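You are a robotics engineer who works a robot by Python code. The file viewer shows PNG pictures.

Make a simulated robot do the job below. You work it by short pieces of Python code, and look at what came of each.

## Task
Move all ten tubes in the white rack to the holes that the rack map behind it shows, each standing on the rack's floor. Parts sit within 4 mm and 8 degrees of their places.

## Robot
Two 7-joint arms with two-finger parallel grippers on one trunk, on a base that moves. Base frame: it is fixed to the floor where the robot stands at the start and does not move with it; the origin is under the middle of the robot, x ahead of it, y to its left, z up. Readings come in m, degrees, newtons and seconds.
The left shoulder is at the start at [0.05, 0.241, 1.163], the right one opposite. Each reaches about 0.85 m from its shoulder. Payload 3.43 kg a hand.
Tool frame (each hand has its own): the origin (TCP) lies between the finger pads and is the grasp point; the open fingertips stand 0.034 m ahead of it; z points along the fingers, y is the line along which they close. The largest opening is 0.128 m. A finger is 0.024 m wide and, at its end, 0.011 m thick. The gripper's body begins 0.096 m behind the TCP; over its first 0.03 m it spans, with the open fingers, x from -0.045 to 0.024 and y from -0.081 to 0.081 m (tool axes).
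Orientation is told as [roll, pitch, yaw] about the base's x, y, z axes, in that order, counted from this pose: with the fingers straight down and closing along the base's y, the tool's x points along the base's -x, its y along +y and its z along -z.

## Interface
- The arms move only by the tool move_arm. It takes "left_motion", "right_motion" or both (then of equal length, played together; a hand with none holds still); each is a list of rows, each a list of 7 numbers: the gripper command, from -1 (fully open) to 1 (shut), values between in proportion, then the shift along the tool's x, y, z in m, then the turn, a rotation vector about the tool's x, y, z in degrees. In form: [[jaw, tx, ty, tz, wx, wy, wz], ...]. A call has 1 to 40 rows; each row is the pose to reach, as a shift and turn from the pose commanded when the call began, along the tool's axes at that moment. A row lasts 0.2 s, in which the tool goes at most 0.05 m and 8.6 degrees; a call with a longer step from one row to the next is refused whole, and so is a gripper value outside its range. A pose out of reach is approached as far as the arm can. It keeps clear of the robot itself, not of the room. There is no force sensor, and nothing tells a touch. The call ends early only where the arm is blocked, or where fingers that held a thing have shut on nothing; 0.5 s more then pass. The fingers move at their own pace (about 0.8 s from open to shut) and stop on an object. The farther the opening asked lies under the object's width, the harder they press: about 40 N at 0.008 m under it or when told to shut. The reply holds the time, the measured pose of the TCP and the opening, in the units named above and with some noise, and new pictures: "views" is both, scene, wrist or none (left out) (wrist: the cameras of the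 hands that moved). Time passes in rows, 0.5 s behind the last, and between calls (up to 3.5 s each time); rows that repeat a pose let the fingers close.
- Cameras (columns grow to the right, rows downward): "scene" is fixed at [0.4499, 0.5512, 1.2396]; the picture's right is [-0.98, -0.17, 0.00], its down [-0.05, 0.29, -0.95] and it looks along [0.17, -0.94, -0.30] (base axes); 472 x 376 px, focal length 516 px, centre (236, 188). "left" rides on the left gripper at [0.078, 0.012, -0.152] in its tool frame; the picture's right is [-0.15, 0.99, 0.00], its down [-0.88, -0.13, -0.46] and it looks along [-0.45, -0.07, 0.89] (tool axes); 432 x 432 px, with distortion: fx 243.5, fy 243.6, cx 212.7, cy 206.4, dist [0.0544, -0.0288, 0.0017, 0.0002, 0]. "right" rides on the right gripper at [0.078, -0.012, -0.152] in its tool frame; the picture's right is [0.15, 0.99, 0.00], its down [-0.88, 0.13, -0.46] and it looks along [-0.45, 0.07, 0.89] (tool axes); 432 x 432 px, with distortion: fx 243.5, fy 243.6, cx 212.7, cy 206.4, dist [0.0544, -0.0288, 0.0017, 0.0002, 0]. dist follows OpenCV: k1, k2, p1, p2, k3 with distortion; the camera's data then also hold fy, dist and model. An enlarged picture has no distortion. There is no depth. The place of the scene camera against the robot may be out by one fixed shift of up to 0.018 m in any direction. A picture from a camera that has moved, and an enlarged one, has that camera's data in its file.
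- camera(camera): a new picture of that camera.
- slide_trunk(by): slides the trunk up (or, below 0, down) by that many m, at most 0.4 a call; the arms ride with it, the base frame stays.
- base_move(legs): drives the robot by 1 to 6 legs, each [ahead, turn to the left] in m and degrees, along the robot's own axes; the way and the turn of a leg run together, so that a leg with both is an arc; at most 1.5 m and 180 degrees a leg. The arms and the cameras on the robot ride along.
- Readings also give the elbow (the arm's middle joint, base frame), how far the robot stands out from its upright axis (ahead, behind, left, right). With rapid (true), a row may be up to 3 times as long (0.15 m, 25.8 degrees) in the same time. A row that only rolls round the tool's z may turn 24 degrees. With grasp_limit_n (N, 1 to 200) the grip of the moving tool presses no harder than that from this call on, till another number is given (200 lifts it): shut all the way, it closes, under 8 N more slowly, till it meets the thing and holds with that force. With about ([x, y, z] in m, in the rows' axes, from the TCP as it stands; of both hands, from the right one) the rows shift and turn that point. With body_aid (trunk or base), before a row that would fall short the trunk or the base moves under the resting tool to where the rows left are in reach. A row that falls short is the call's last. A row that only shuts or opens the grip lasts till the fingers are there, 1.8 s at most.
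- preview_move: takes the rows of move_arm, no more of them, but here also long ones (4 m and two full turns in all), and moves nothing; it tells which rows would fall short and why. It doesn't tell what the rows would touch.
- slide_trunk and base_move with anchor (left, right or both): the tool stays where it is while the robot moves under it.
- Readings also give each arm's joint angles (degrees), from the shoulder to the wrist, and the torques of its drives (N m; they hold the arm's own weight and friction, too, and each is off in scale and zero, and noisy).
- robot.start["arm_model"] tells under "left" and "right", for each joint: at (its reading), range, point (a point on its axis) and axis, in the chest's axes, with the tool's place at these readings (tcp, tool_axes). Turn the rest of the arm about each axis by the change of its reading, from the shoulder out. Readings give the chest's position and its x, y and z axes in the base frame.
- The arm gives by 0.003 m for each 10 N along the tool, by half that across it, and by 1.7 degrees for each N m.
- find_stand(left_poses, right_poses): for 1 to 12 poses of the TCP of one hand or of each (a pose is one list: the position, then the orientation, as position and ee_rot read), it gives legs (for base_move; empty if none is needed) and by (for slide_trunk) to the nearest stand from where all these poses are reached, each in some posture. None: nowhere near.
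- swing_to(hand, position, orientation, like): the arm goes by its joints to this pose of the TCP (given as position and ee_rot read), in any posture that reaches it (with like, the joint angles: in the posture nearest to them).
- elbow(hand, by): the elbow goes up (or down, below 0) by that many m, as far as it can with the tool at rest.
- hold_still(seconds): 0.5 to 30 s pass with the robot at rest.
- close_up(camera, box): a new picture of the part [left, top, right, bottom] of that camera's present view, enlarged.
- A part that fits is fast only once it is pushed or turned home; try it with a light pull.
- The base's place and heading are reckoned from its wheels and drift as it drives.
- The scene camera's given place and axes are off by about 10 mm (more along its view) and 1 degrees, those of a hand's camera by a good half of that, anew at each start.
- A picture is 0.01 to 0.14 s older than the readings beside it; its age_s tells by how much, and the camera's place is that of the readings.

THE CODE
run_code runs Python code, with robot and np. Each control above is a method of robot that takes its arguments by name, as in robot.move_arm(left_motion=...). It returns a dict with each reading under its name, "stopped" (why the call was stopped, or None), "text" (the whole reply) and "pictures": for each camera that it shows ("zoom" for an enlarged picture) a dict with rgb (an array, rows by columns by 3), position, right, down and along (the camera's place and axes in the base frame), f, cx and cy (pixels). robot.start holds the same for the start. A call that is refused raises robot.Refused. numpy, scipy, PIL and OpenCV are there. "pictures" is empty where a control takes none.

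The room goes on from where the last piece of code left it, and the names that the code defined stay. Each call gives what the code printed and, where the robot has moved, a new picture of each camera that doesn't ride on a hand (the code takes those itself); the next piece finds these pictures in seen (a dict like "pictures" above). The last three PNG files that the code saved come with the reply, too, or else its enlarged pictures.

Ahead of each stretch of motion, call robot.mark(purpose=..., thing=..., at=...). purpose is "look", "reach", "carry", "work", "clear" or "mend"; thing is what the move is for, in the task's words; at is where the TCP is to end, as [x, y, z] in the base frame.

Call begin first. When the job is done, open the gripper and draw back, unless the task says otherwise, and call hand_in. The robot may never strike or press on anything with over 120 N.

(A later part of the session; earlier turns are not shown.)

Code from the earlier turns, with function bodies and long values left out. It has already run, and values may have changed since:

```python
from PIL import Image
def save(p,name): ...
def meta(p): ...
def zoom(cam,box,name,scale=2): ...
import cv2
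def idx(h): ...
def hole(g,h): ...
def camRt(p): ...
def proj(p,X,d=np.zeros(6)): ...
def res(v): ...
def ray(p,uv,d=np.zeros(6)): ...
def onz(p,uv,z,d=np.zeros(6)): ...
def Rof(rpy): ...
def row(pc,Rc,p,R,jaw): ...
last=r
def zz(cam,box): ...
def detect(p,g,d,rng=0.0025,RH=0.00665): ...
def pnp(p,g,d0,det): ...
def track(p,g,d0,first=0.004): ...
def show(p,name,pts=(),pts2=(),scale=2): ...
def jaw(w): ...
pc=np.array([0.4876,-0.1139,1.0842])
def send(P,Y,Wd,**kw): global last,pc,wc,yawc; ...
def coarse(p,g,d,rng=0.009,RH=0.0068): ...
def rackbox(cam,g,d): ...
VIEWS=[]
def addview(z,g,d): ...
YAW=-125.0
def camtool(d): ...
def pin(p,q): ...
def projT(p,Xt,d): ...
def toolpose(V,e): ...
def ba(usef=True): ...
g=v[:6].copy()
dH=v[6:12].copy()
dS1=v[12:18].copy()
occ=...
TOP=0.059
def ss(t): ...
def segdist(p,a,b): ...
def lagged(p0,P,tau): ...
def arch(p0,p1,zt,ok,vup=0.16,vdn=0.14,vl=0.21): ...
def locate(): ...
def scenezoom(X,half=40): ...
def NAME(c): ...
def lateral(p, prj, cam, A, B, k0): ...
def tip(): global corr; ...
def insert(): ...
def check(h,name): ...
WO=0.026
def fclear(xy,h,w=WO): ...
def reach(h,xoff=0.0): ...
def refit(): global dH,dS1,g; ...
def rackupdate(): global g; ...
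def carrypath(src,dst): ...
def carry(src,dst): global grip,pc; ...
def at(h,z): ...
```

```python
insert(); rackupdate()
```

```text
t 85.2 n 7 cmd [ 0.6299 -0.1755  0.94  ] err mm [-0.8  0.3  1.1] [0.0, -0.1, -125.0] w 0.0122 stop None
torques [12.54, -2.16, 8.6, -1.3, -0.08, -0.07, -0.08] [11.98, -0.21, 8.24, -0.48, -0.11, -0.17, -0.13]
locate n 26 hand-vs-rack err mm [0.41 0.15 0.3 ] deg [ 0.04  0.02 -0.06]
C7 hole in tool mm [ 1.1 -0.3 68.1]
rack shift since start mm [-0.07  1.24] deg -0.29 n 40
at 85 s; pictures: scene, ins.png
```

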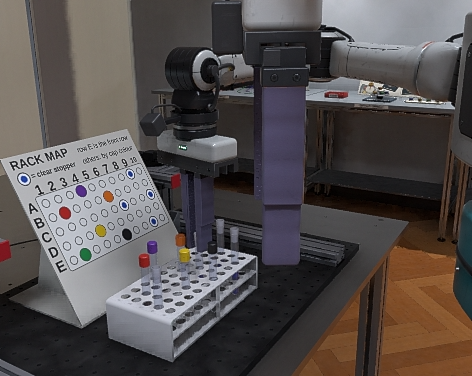

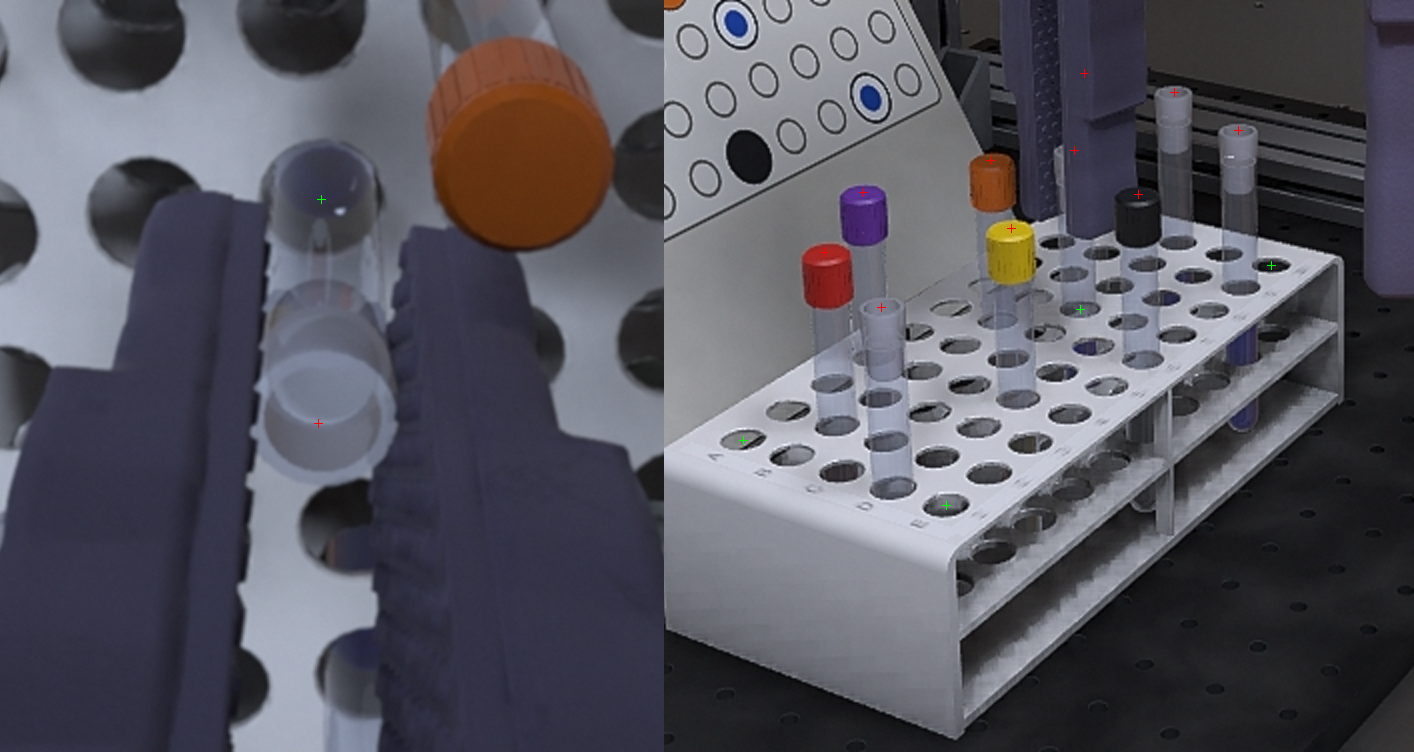

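```python
reach('A10',-0.0015); carry('A10','E2'); rackupdate(); tip()
```

```text
clearance mm here [(5.4, 'C7'), (6.7, 'B6'), (10.9, 'E6')] there [(5.0, 'A10'), (5.1, 'C10'), (41.9, 'C7')]
t 86.0 n 1 cmd [ 0.6299 -0.1755  0.94  ] err mm [-0.9  0.3  1. ] [0.0, -0.1, -125.0] w 0.0259 stop None
t 88.4 n 10 cmd [ 0.6438 -0.2482  0.94  ] err mm [-0.1 -0.4  0. ] [0.0, -0.1, -125.0] w 0.0259 stop None
locate n 27 hand-vs-rack err mm [ 0.32 -0.54  0.42] deg [ 0.01  0.01 -0.01]
A10 hole in tool mm [ 1.9 -0.  68.2]
high 0.0
t 92.8 n 15 cmd [ 0.6298 -0.063   1.004 ] err mm [-0.6  0.4  0.4] [0.0, 0.0, -125.1] w 0.0137 stop None
rack shift since start mm [-0.24  1.22] deg -0.36 n 34
locate n 24 hand-vs-rack err mm [ 0.77 -0.11 -0.26] deg [ 0.08 -0.02 -0.12]
tip in tool mm [  0.9  -0.1 119. ] correction mm [0.02 0.14]
at 93 s; pictures: scene, reach.png, tip.png
```

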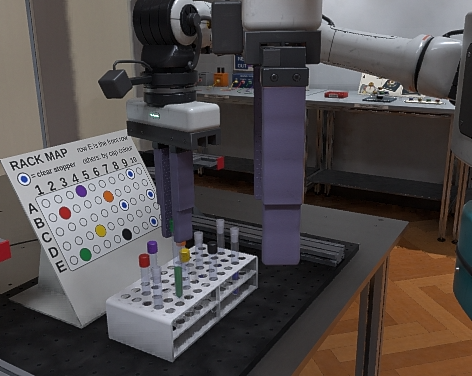

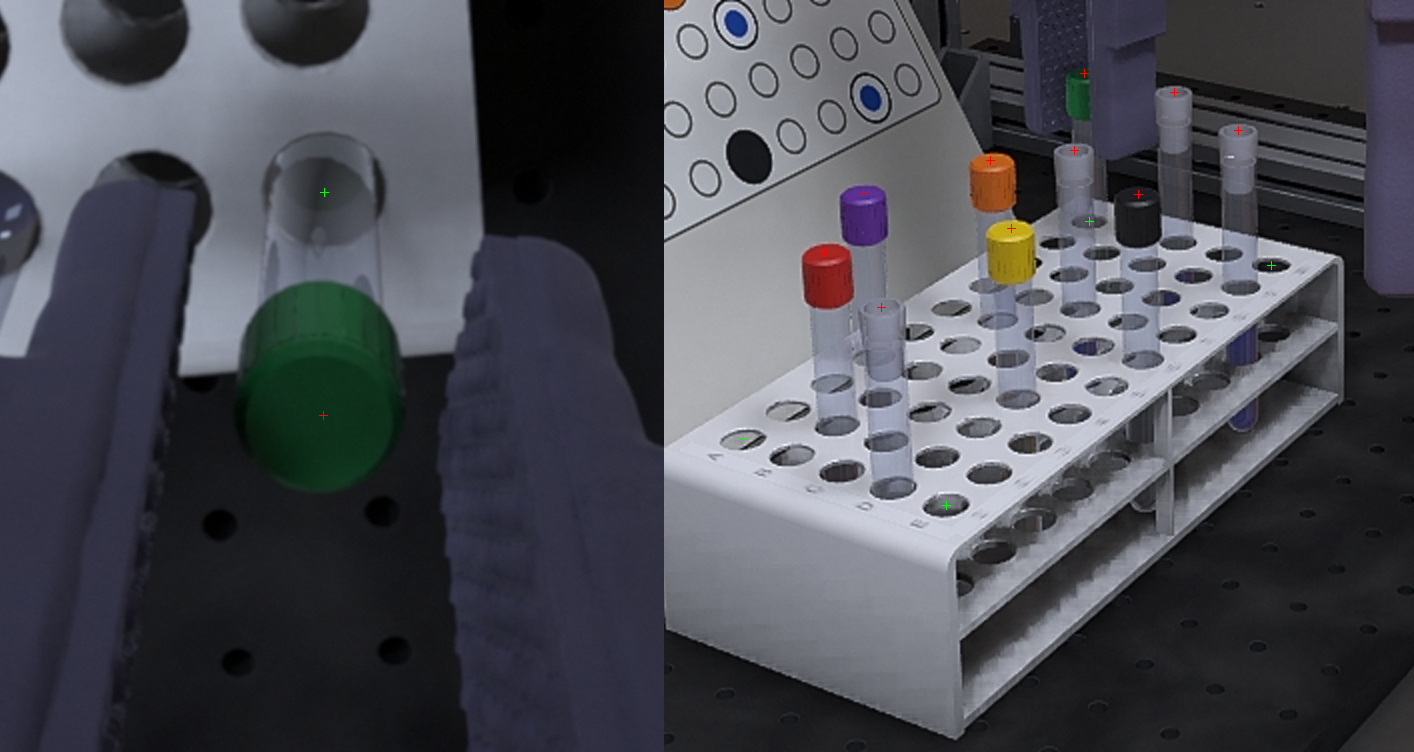

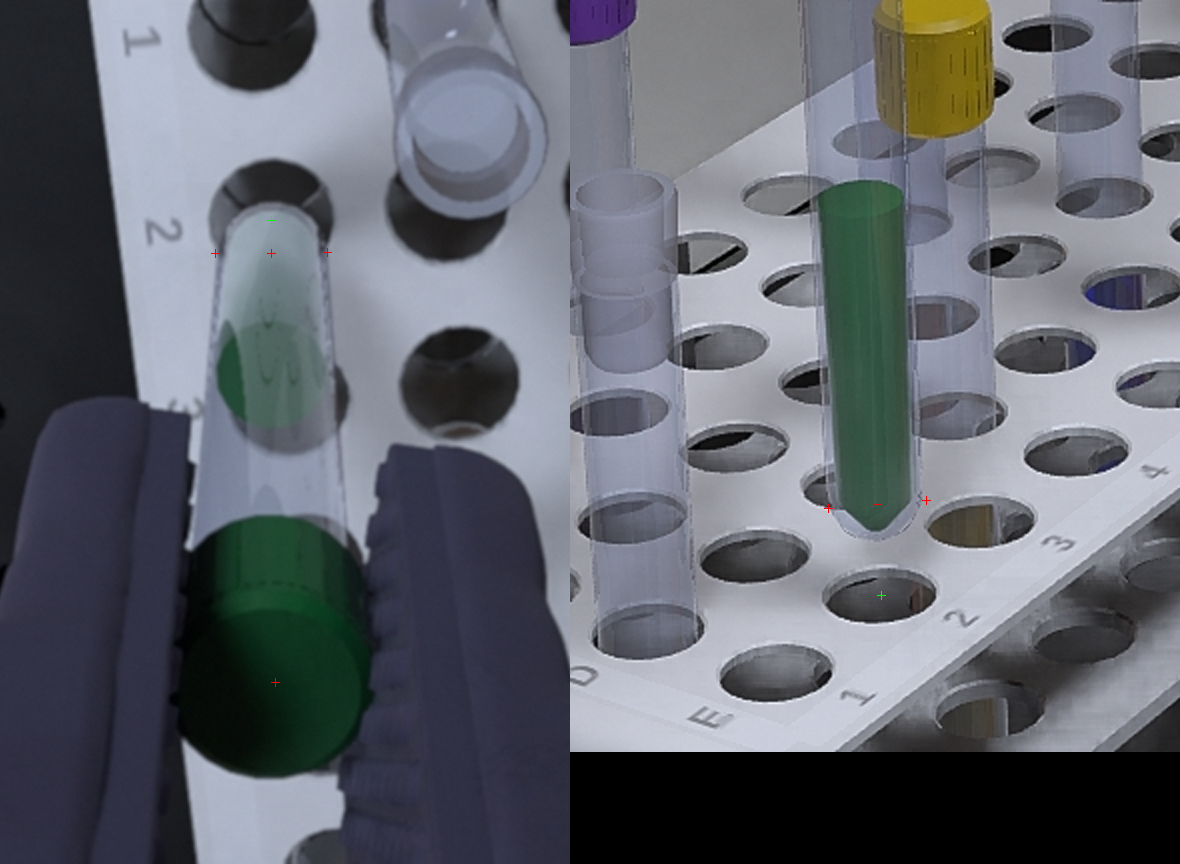

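```python
insert(); rackupdate()
```

```text
t 94.7 n 7 cmd [ 0.6298 -0.0629  0.94  ] err mm [-0.8 -0.2 -0.4] [0.2, 0.0, -125.1] w 0.0137 stop None
torques [14.53, -0.75, 8.48, -1.68, -0.02, 0.15, -0.1] [15.42, 0.53, 8.31, -0.27, -0.12, -0.16, -0.05]
locate n 19 hand-vs-rack err mm [ 0.94 -0.12  0.3 ] deg [ 0.11 -0.03 -0.12]
E2 hole in tool mm [ 0.9 -0.3 68.1]
rack shift since start mm [-0.21  1.2 ] deg -0.36 n 34
at 95 s; pictures: scene, ins.png
```

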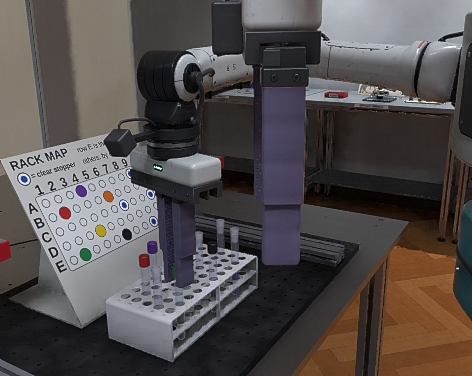

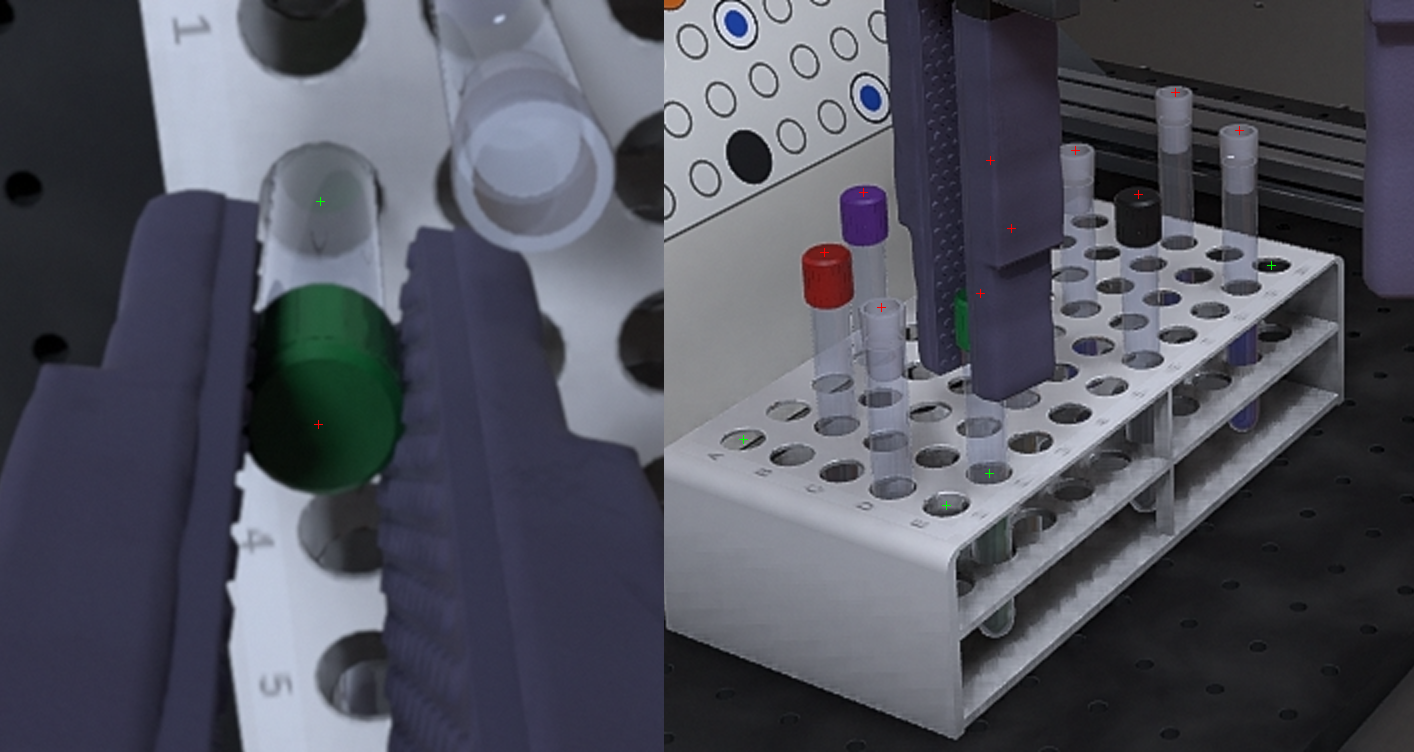

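```python
reach('D1',0.0012)
```

```text
clearance mm here [(4.9, 'E2'), (6.7, 'D1'), (15.0, 'D4')] there [(5.0, 'D1'), (6.3, 'E2'), (11.3, 'B2')]
t 95.4 n 1 cmd [ 0.6298 -0.0629  0.94  ] err mm [-0.8 -0.3 -0.3] [0.2, 0.1, -125.1] w 0.026 stop None
t 97.3 n 8 cmd [ 0.6572 -0.0482  0.94  ] err mm [ 0.6 -0.4 -1.6] [0.2, 0.0, -125.1] w 0.026 stop None
locate n 12 hand-vs-rack err mm [ 0.92 -0.26 -0.94] deg [ 0.02 -0.04 -0.18]
D1 hole in tool mm [-1.4 -0.4 66.9]
at 97 s; pictures: scene, reach.png
```

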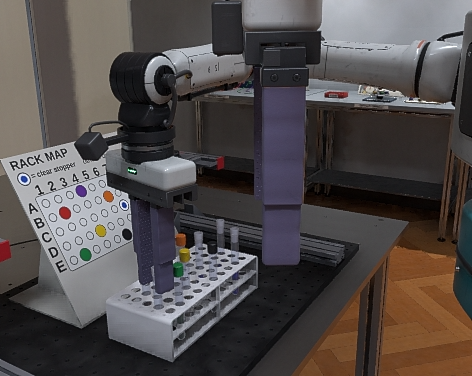

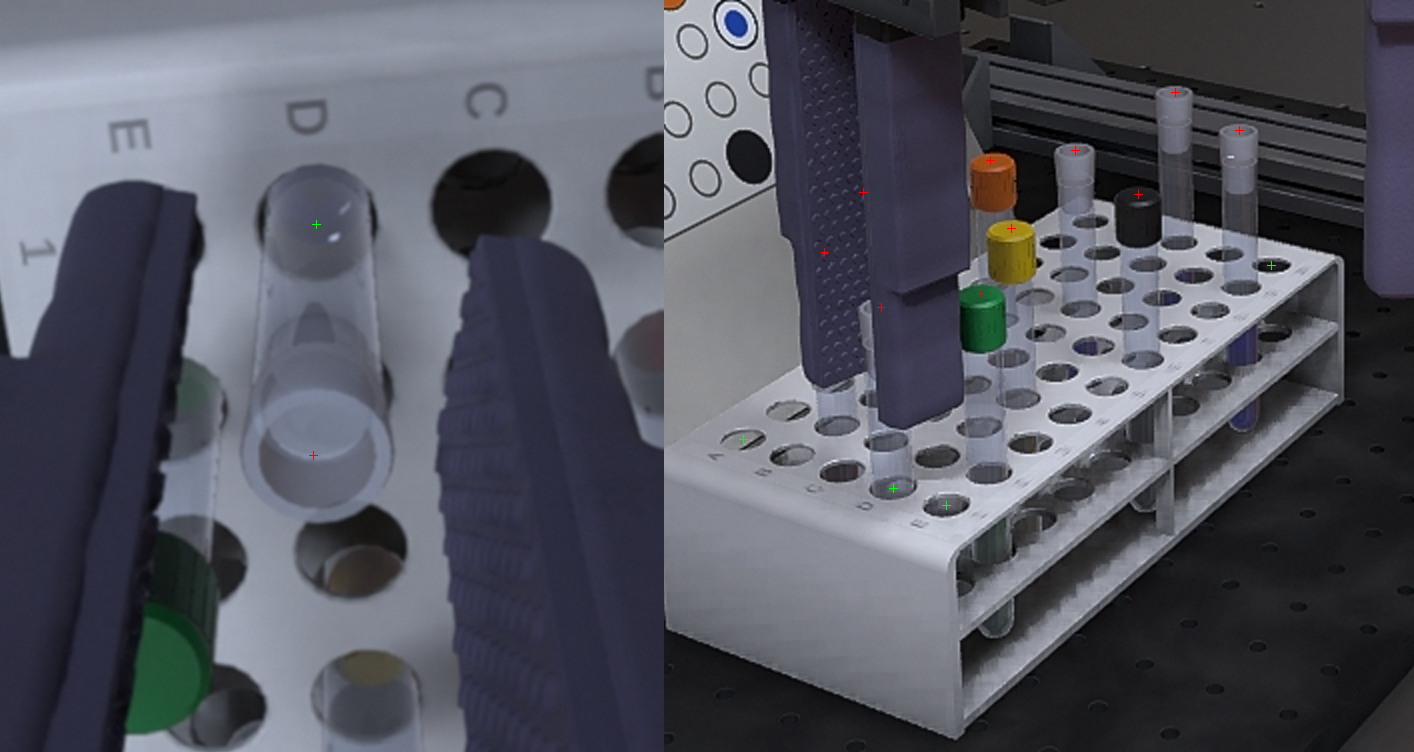

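```python
carry('D1','A9'); rackupdate(); tip()
```

```text
high 0.0023
t 101.7 n 15 cmd [ 0.652 -0.226  1.004] err mm [-2.6 -0.6 -1.6] [0.2, 0.0, -125.1] w 0.0123 stop None
rack shift since start mm [-0.31  1.25] deg -0.32 n 40
locate n 33 hand-vs-rack err mm [-0.51 -0.44 -0.78] deg [ 0.02 -0.01 -0.18]
tip in tool mm [ -2.5   0.3 119. ] correction mm [1.94 1.17]
at 102 s; pictures: scene, tip.png
```

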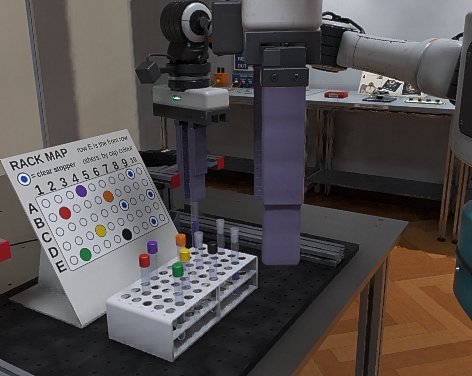

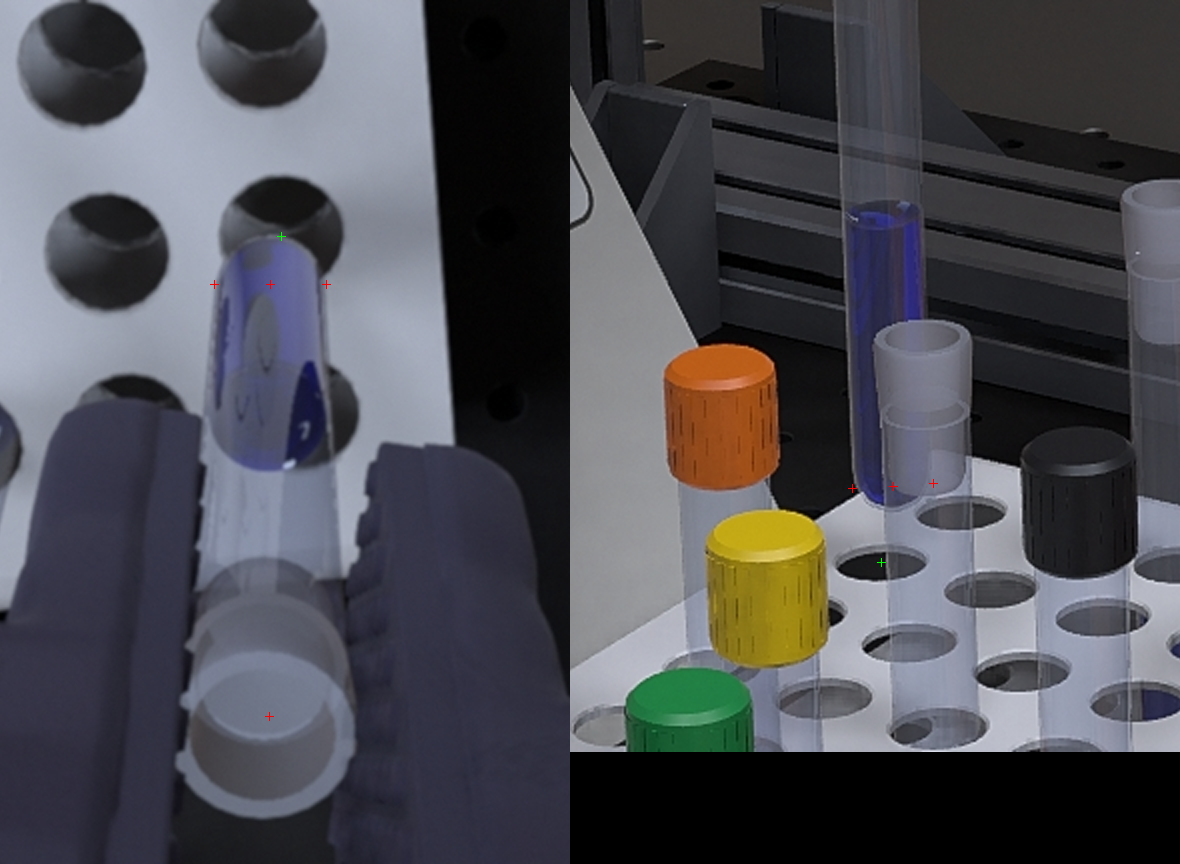

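```python
corr=corr*0.8
insert(); rackupdate()
```

```text
t 103.5 n 7 cmd [ 0.6536 -0.2251  0.94  ] err mm [-1.1  1.4 -0.6] [0.2, 0.0, -125.1] w 0.0123 stop None
torques [12.79, -1.61, 8.37, -0.32, -0.05, 0.02, -0.07] [12.23, -0.6, 8.62, -0.02, -0.06, -0.12, -0.07]
locate n 30 hand-vs-rack err mm [ 0.04  0.32 -0.53] deg [ 0.02 -0.02 -0.19]
A9 hole in tool mm [-3.   0.5 67.3]
rack shift since start mm [-0.31  1.25] deg -0.32 n 41
at 104 s; pictures: scene, ins.png
```

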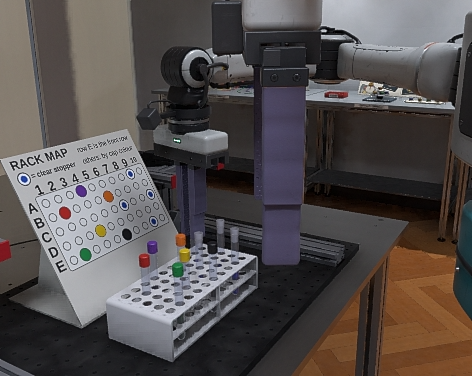

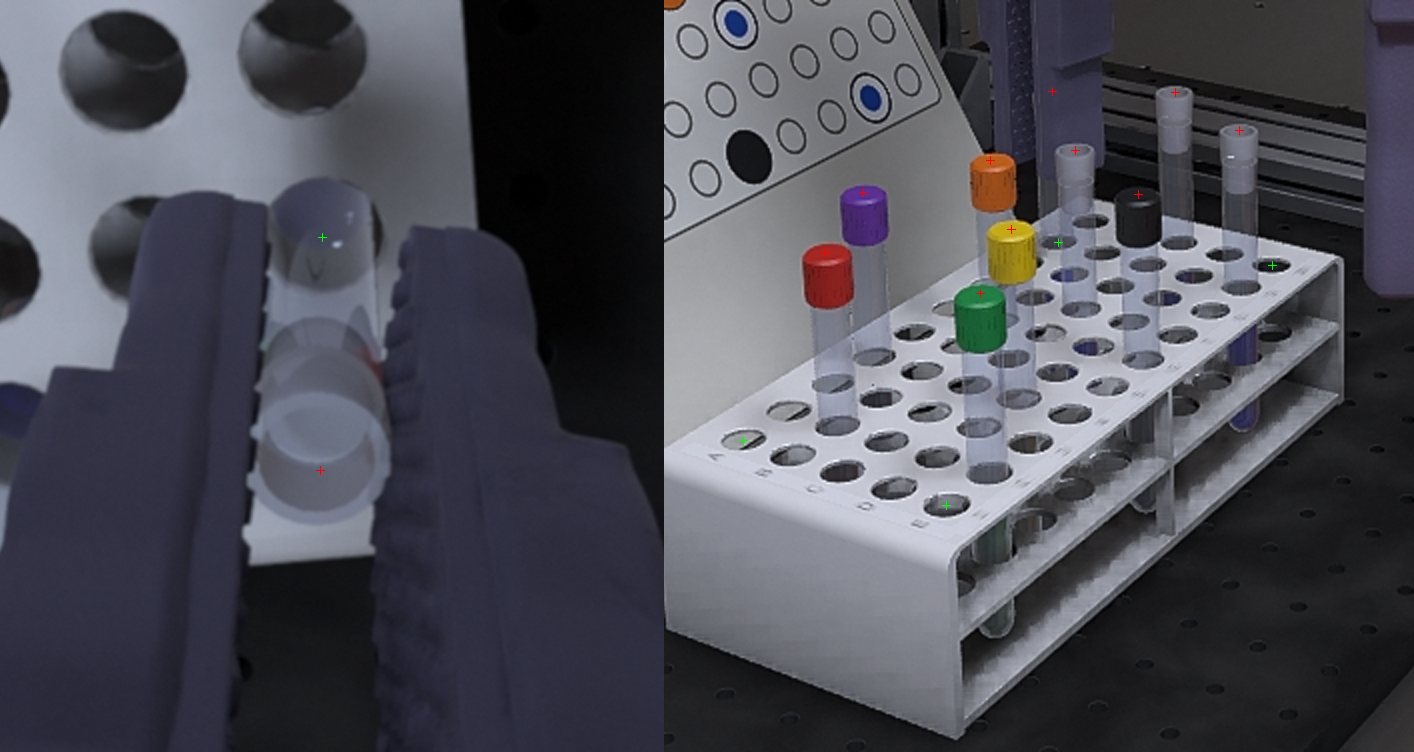

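```python
p0=pc.copy(); T=np.array([0.585,-0.205,1.085])
robot.mark(purpose='clear',thing='tube with a clear stopper',at=T.tolist())
send([p0],[YAW],[WO]); assert last['right_gripper_width']>0.023
Z=[0.948,0.968,0.995,1.022,1.047,1.067,1.080,1.085]; K=[0,0,0,0.04,0.25,0.6,0.88,1]; W=[WO,WO,WO,WO,0.06,0.1,0.128,0.128]
send([np.r_[p0[:2]+(T-p0)[:2]*k,z] for k,z in zip(K,Z)],[YAW]*8,W)
rackupdate(); print(sorted(occ.items()))
s_=zz('scene',[100,200,280,365]); show(s_,'f1.png',[proj(s_,hole(g,k)+[0,0,TOP],dS1) for k in occ],[proj(s_,hole(g,k),dS1) for k in occ])
Rt,pt=locate(); z=VIEWS[-1]['p']; show(z,'f2.png',[projT(z,(hole(g,k)+[0,0,TOP]-pt)@Rt,dH) for k in occ],[projT(z,(hole(g,k)-pt)@Rt,dH) for k in occ])
m=zz('scene',[20,150,180,277])
Hm=cv2.getPerspectiveTransform(np.float32([[153,316],[702,125],[837,400],[318,652]])/2,np.float32([[130,130],[760,130],[760,410],[130,410]]))
Image.fromarray(cv2.warpPerspective(m['rgb'],Hm,(840,480),flags=cv2.INTER_CUBIC)).save('f3.png')
```

```text
t 104.3 n 1 cmd [ 0.6536 -0.2251  0.94  ] err mm [-1.1  1.5 -0.7] [0.2, 0.0, -125.1] w 0.0264 stop None
t 106.4 n 8 cmd [ 0.585 -0.205  1.085] err mm [-1.3 -1.3 -0.5] [0.1, -0.1, -125.2] w 0.1279 stop None
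rack shift since start mm [-0.31  1.27] deg -0.32 n 41
[('A4', 'purple'), ('A9', 'clear'), ('B2', 'red'), ('B6', 'orange'), ('C10', 'clear'), ('C7', 'clear'), ('D4', 'yellow'), ('E2', 'green'), ('E6', 'black'), ('E9', 'clear')]
locate n 38 hand-vs-rack err mm [ 0.43  0.05 -0.27] deg [-0.02 -0.01 -0.22]
at 106 s; pictures: scene, f1.png, f2.png, f3.png
```

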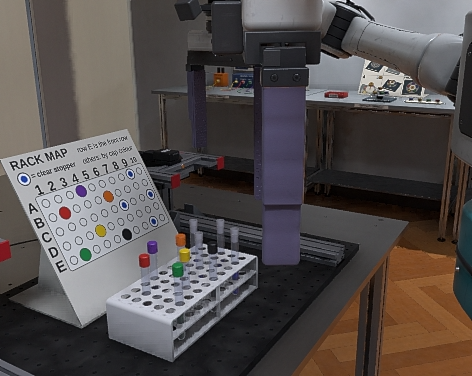

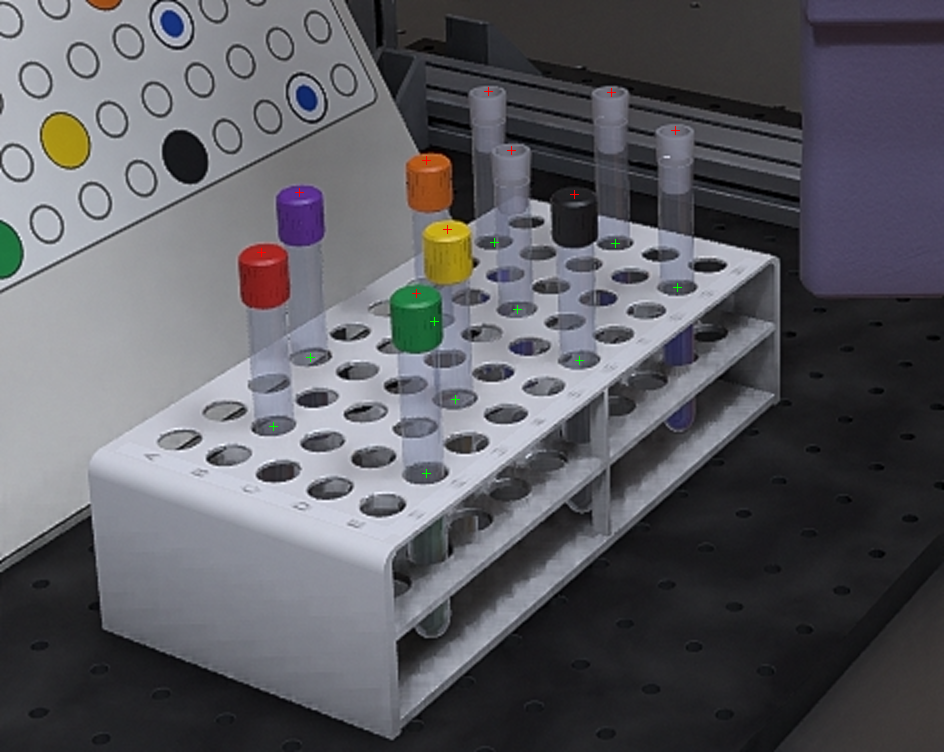

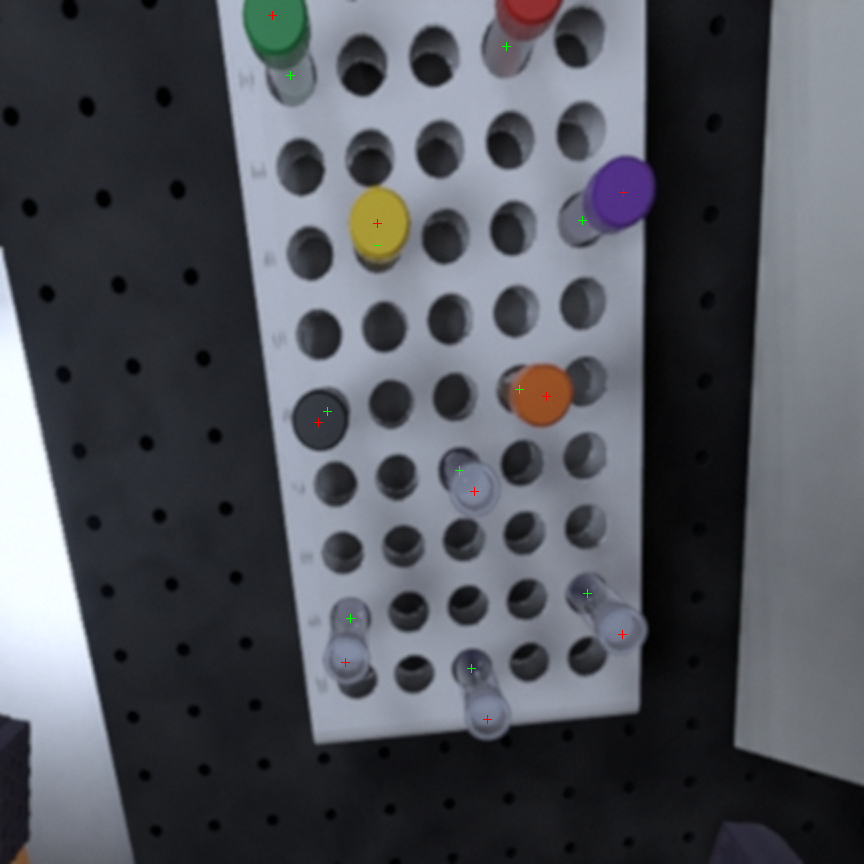

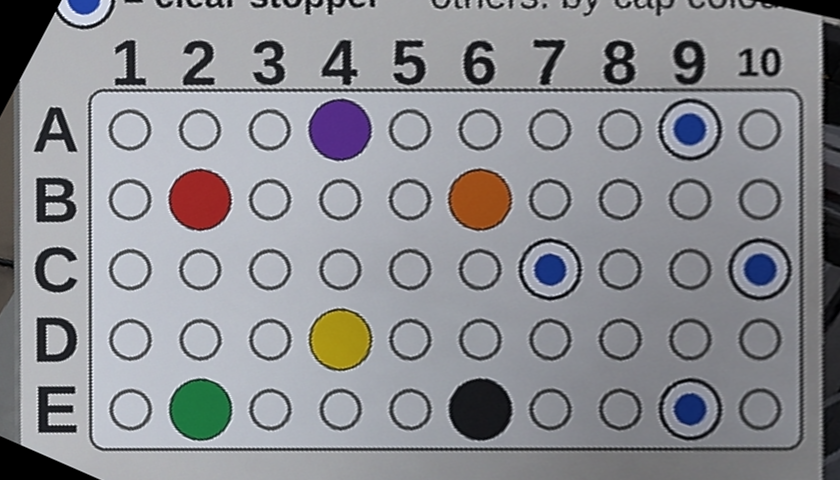

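Request:
hand_in()

```text
Handed in.
```

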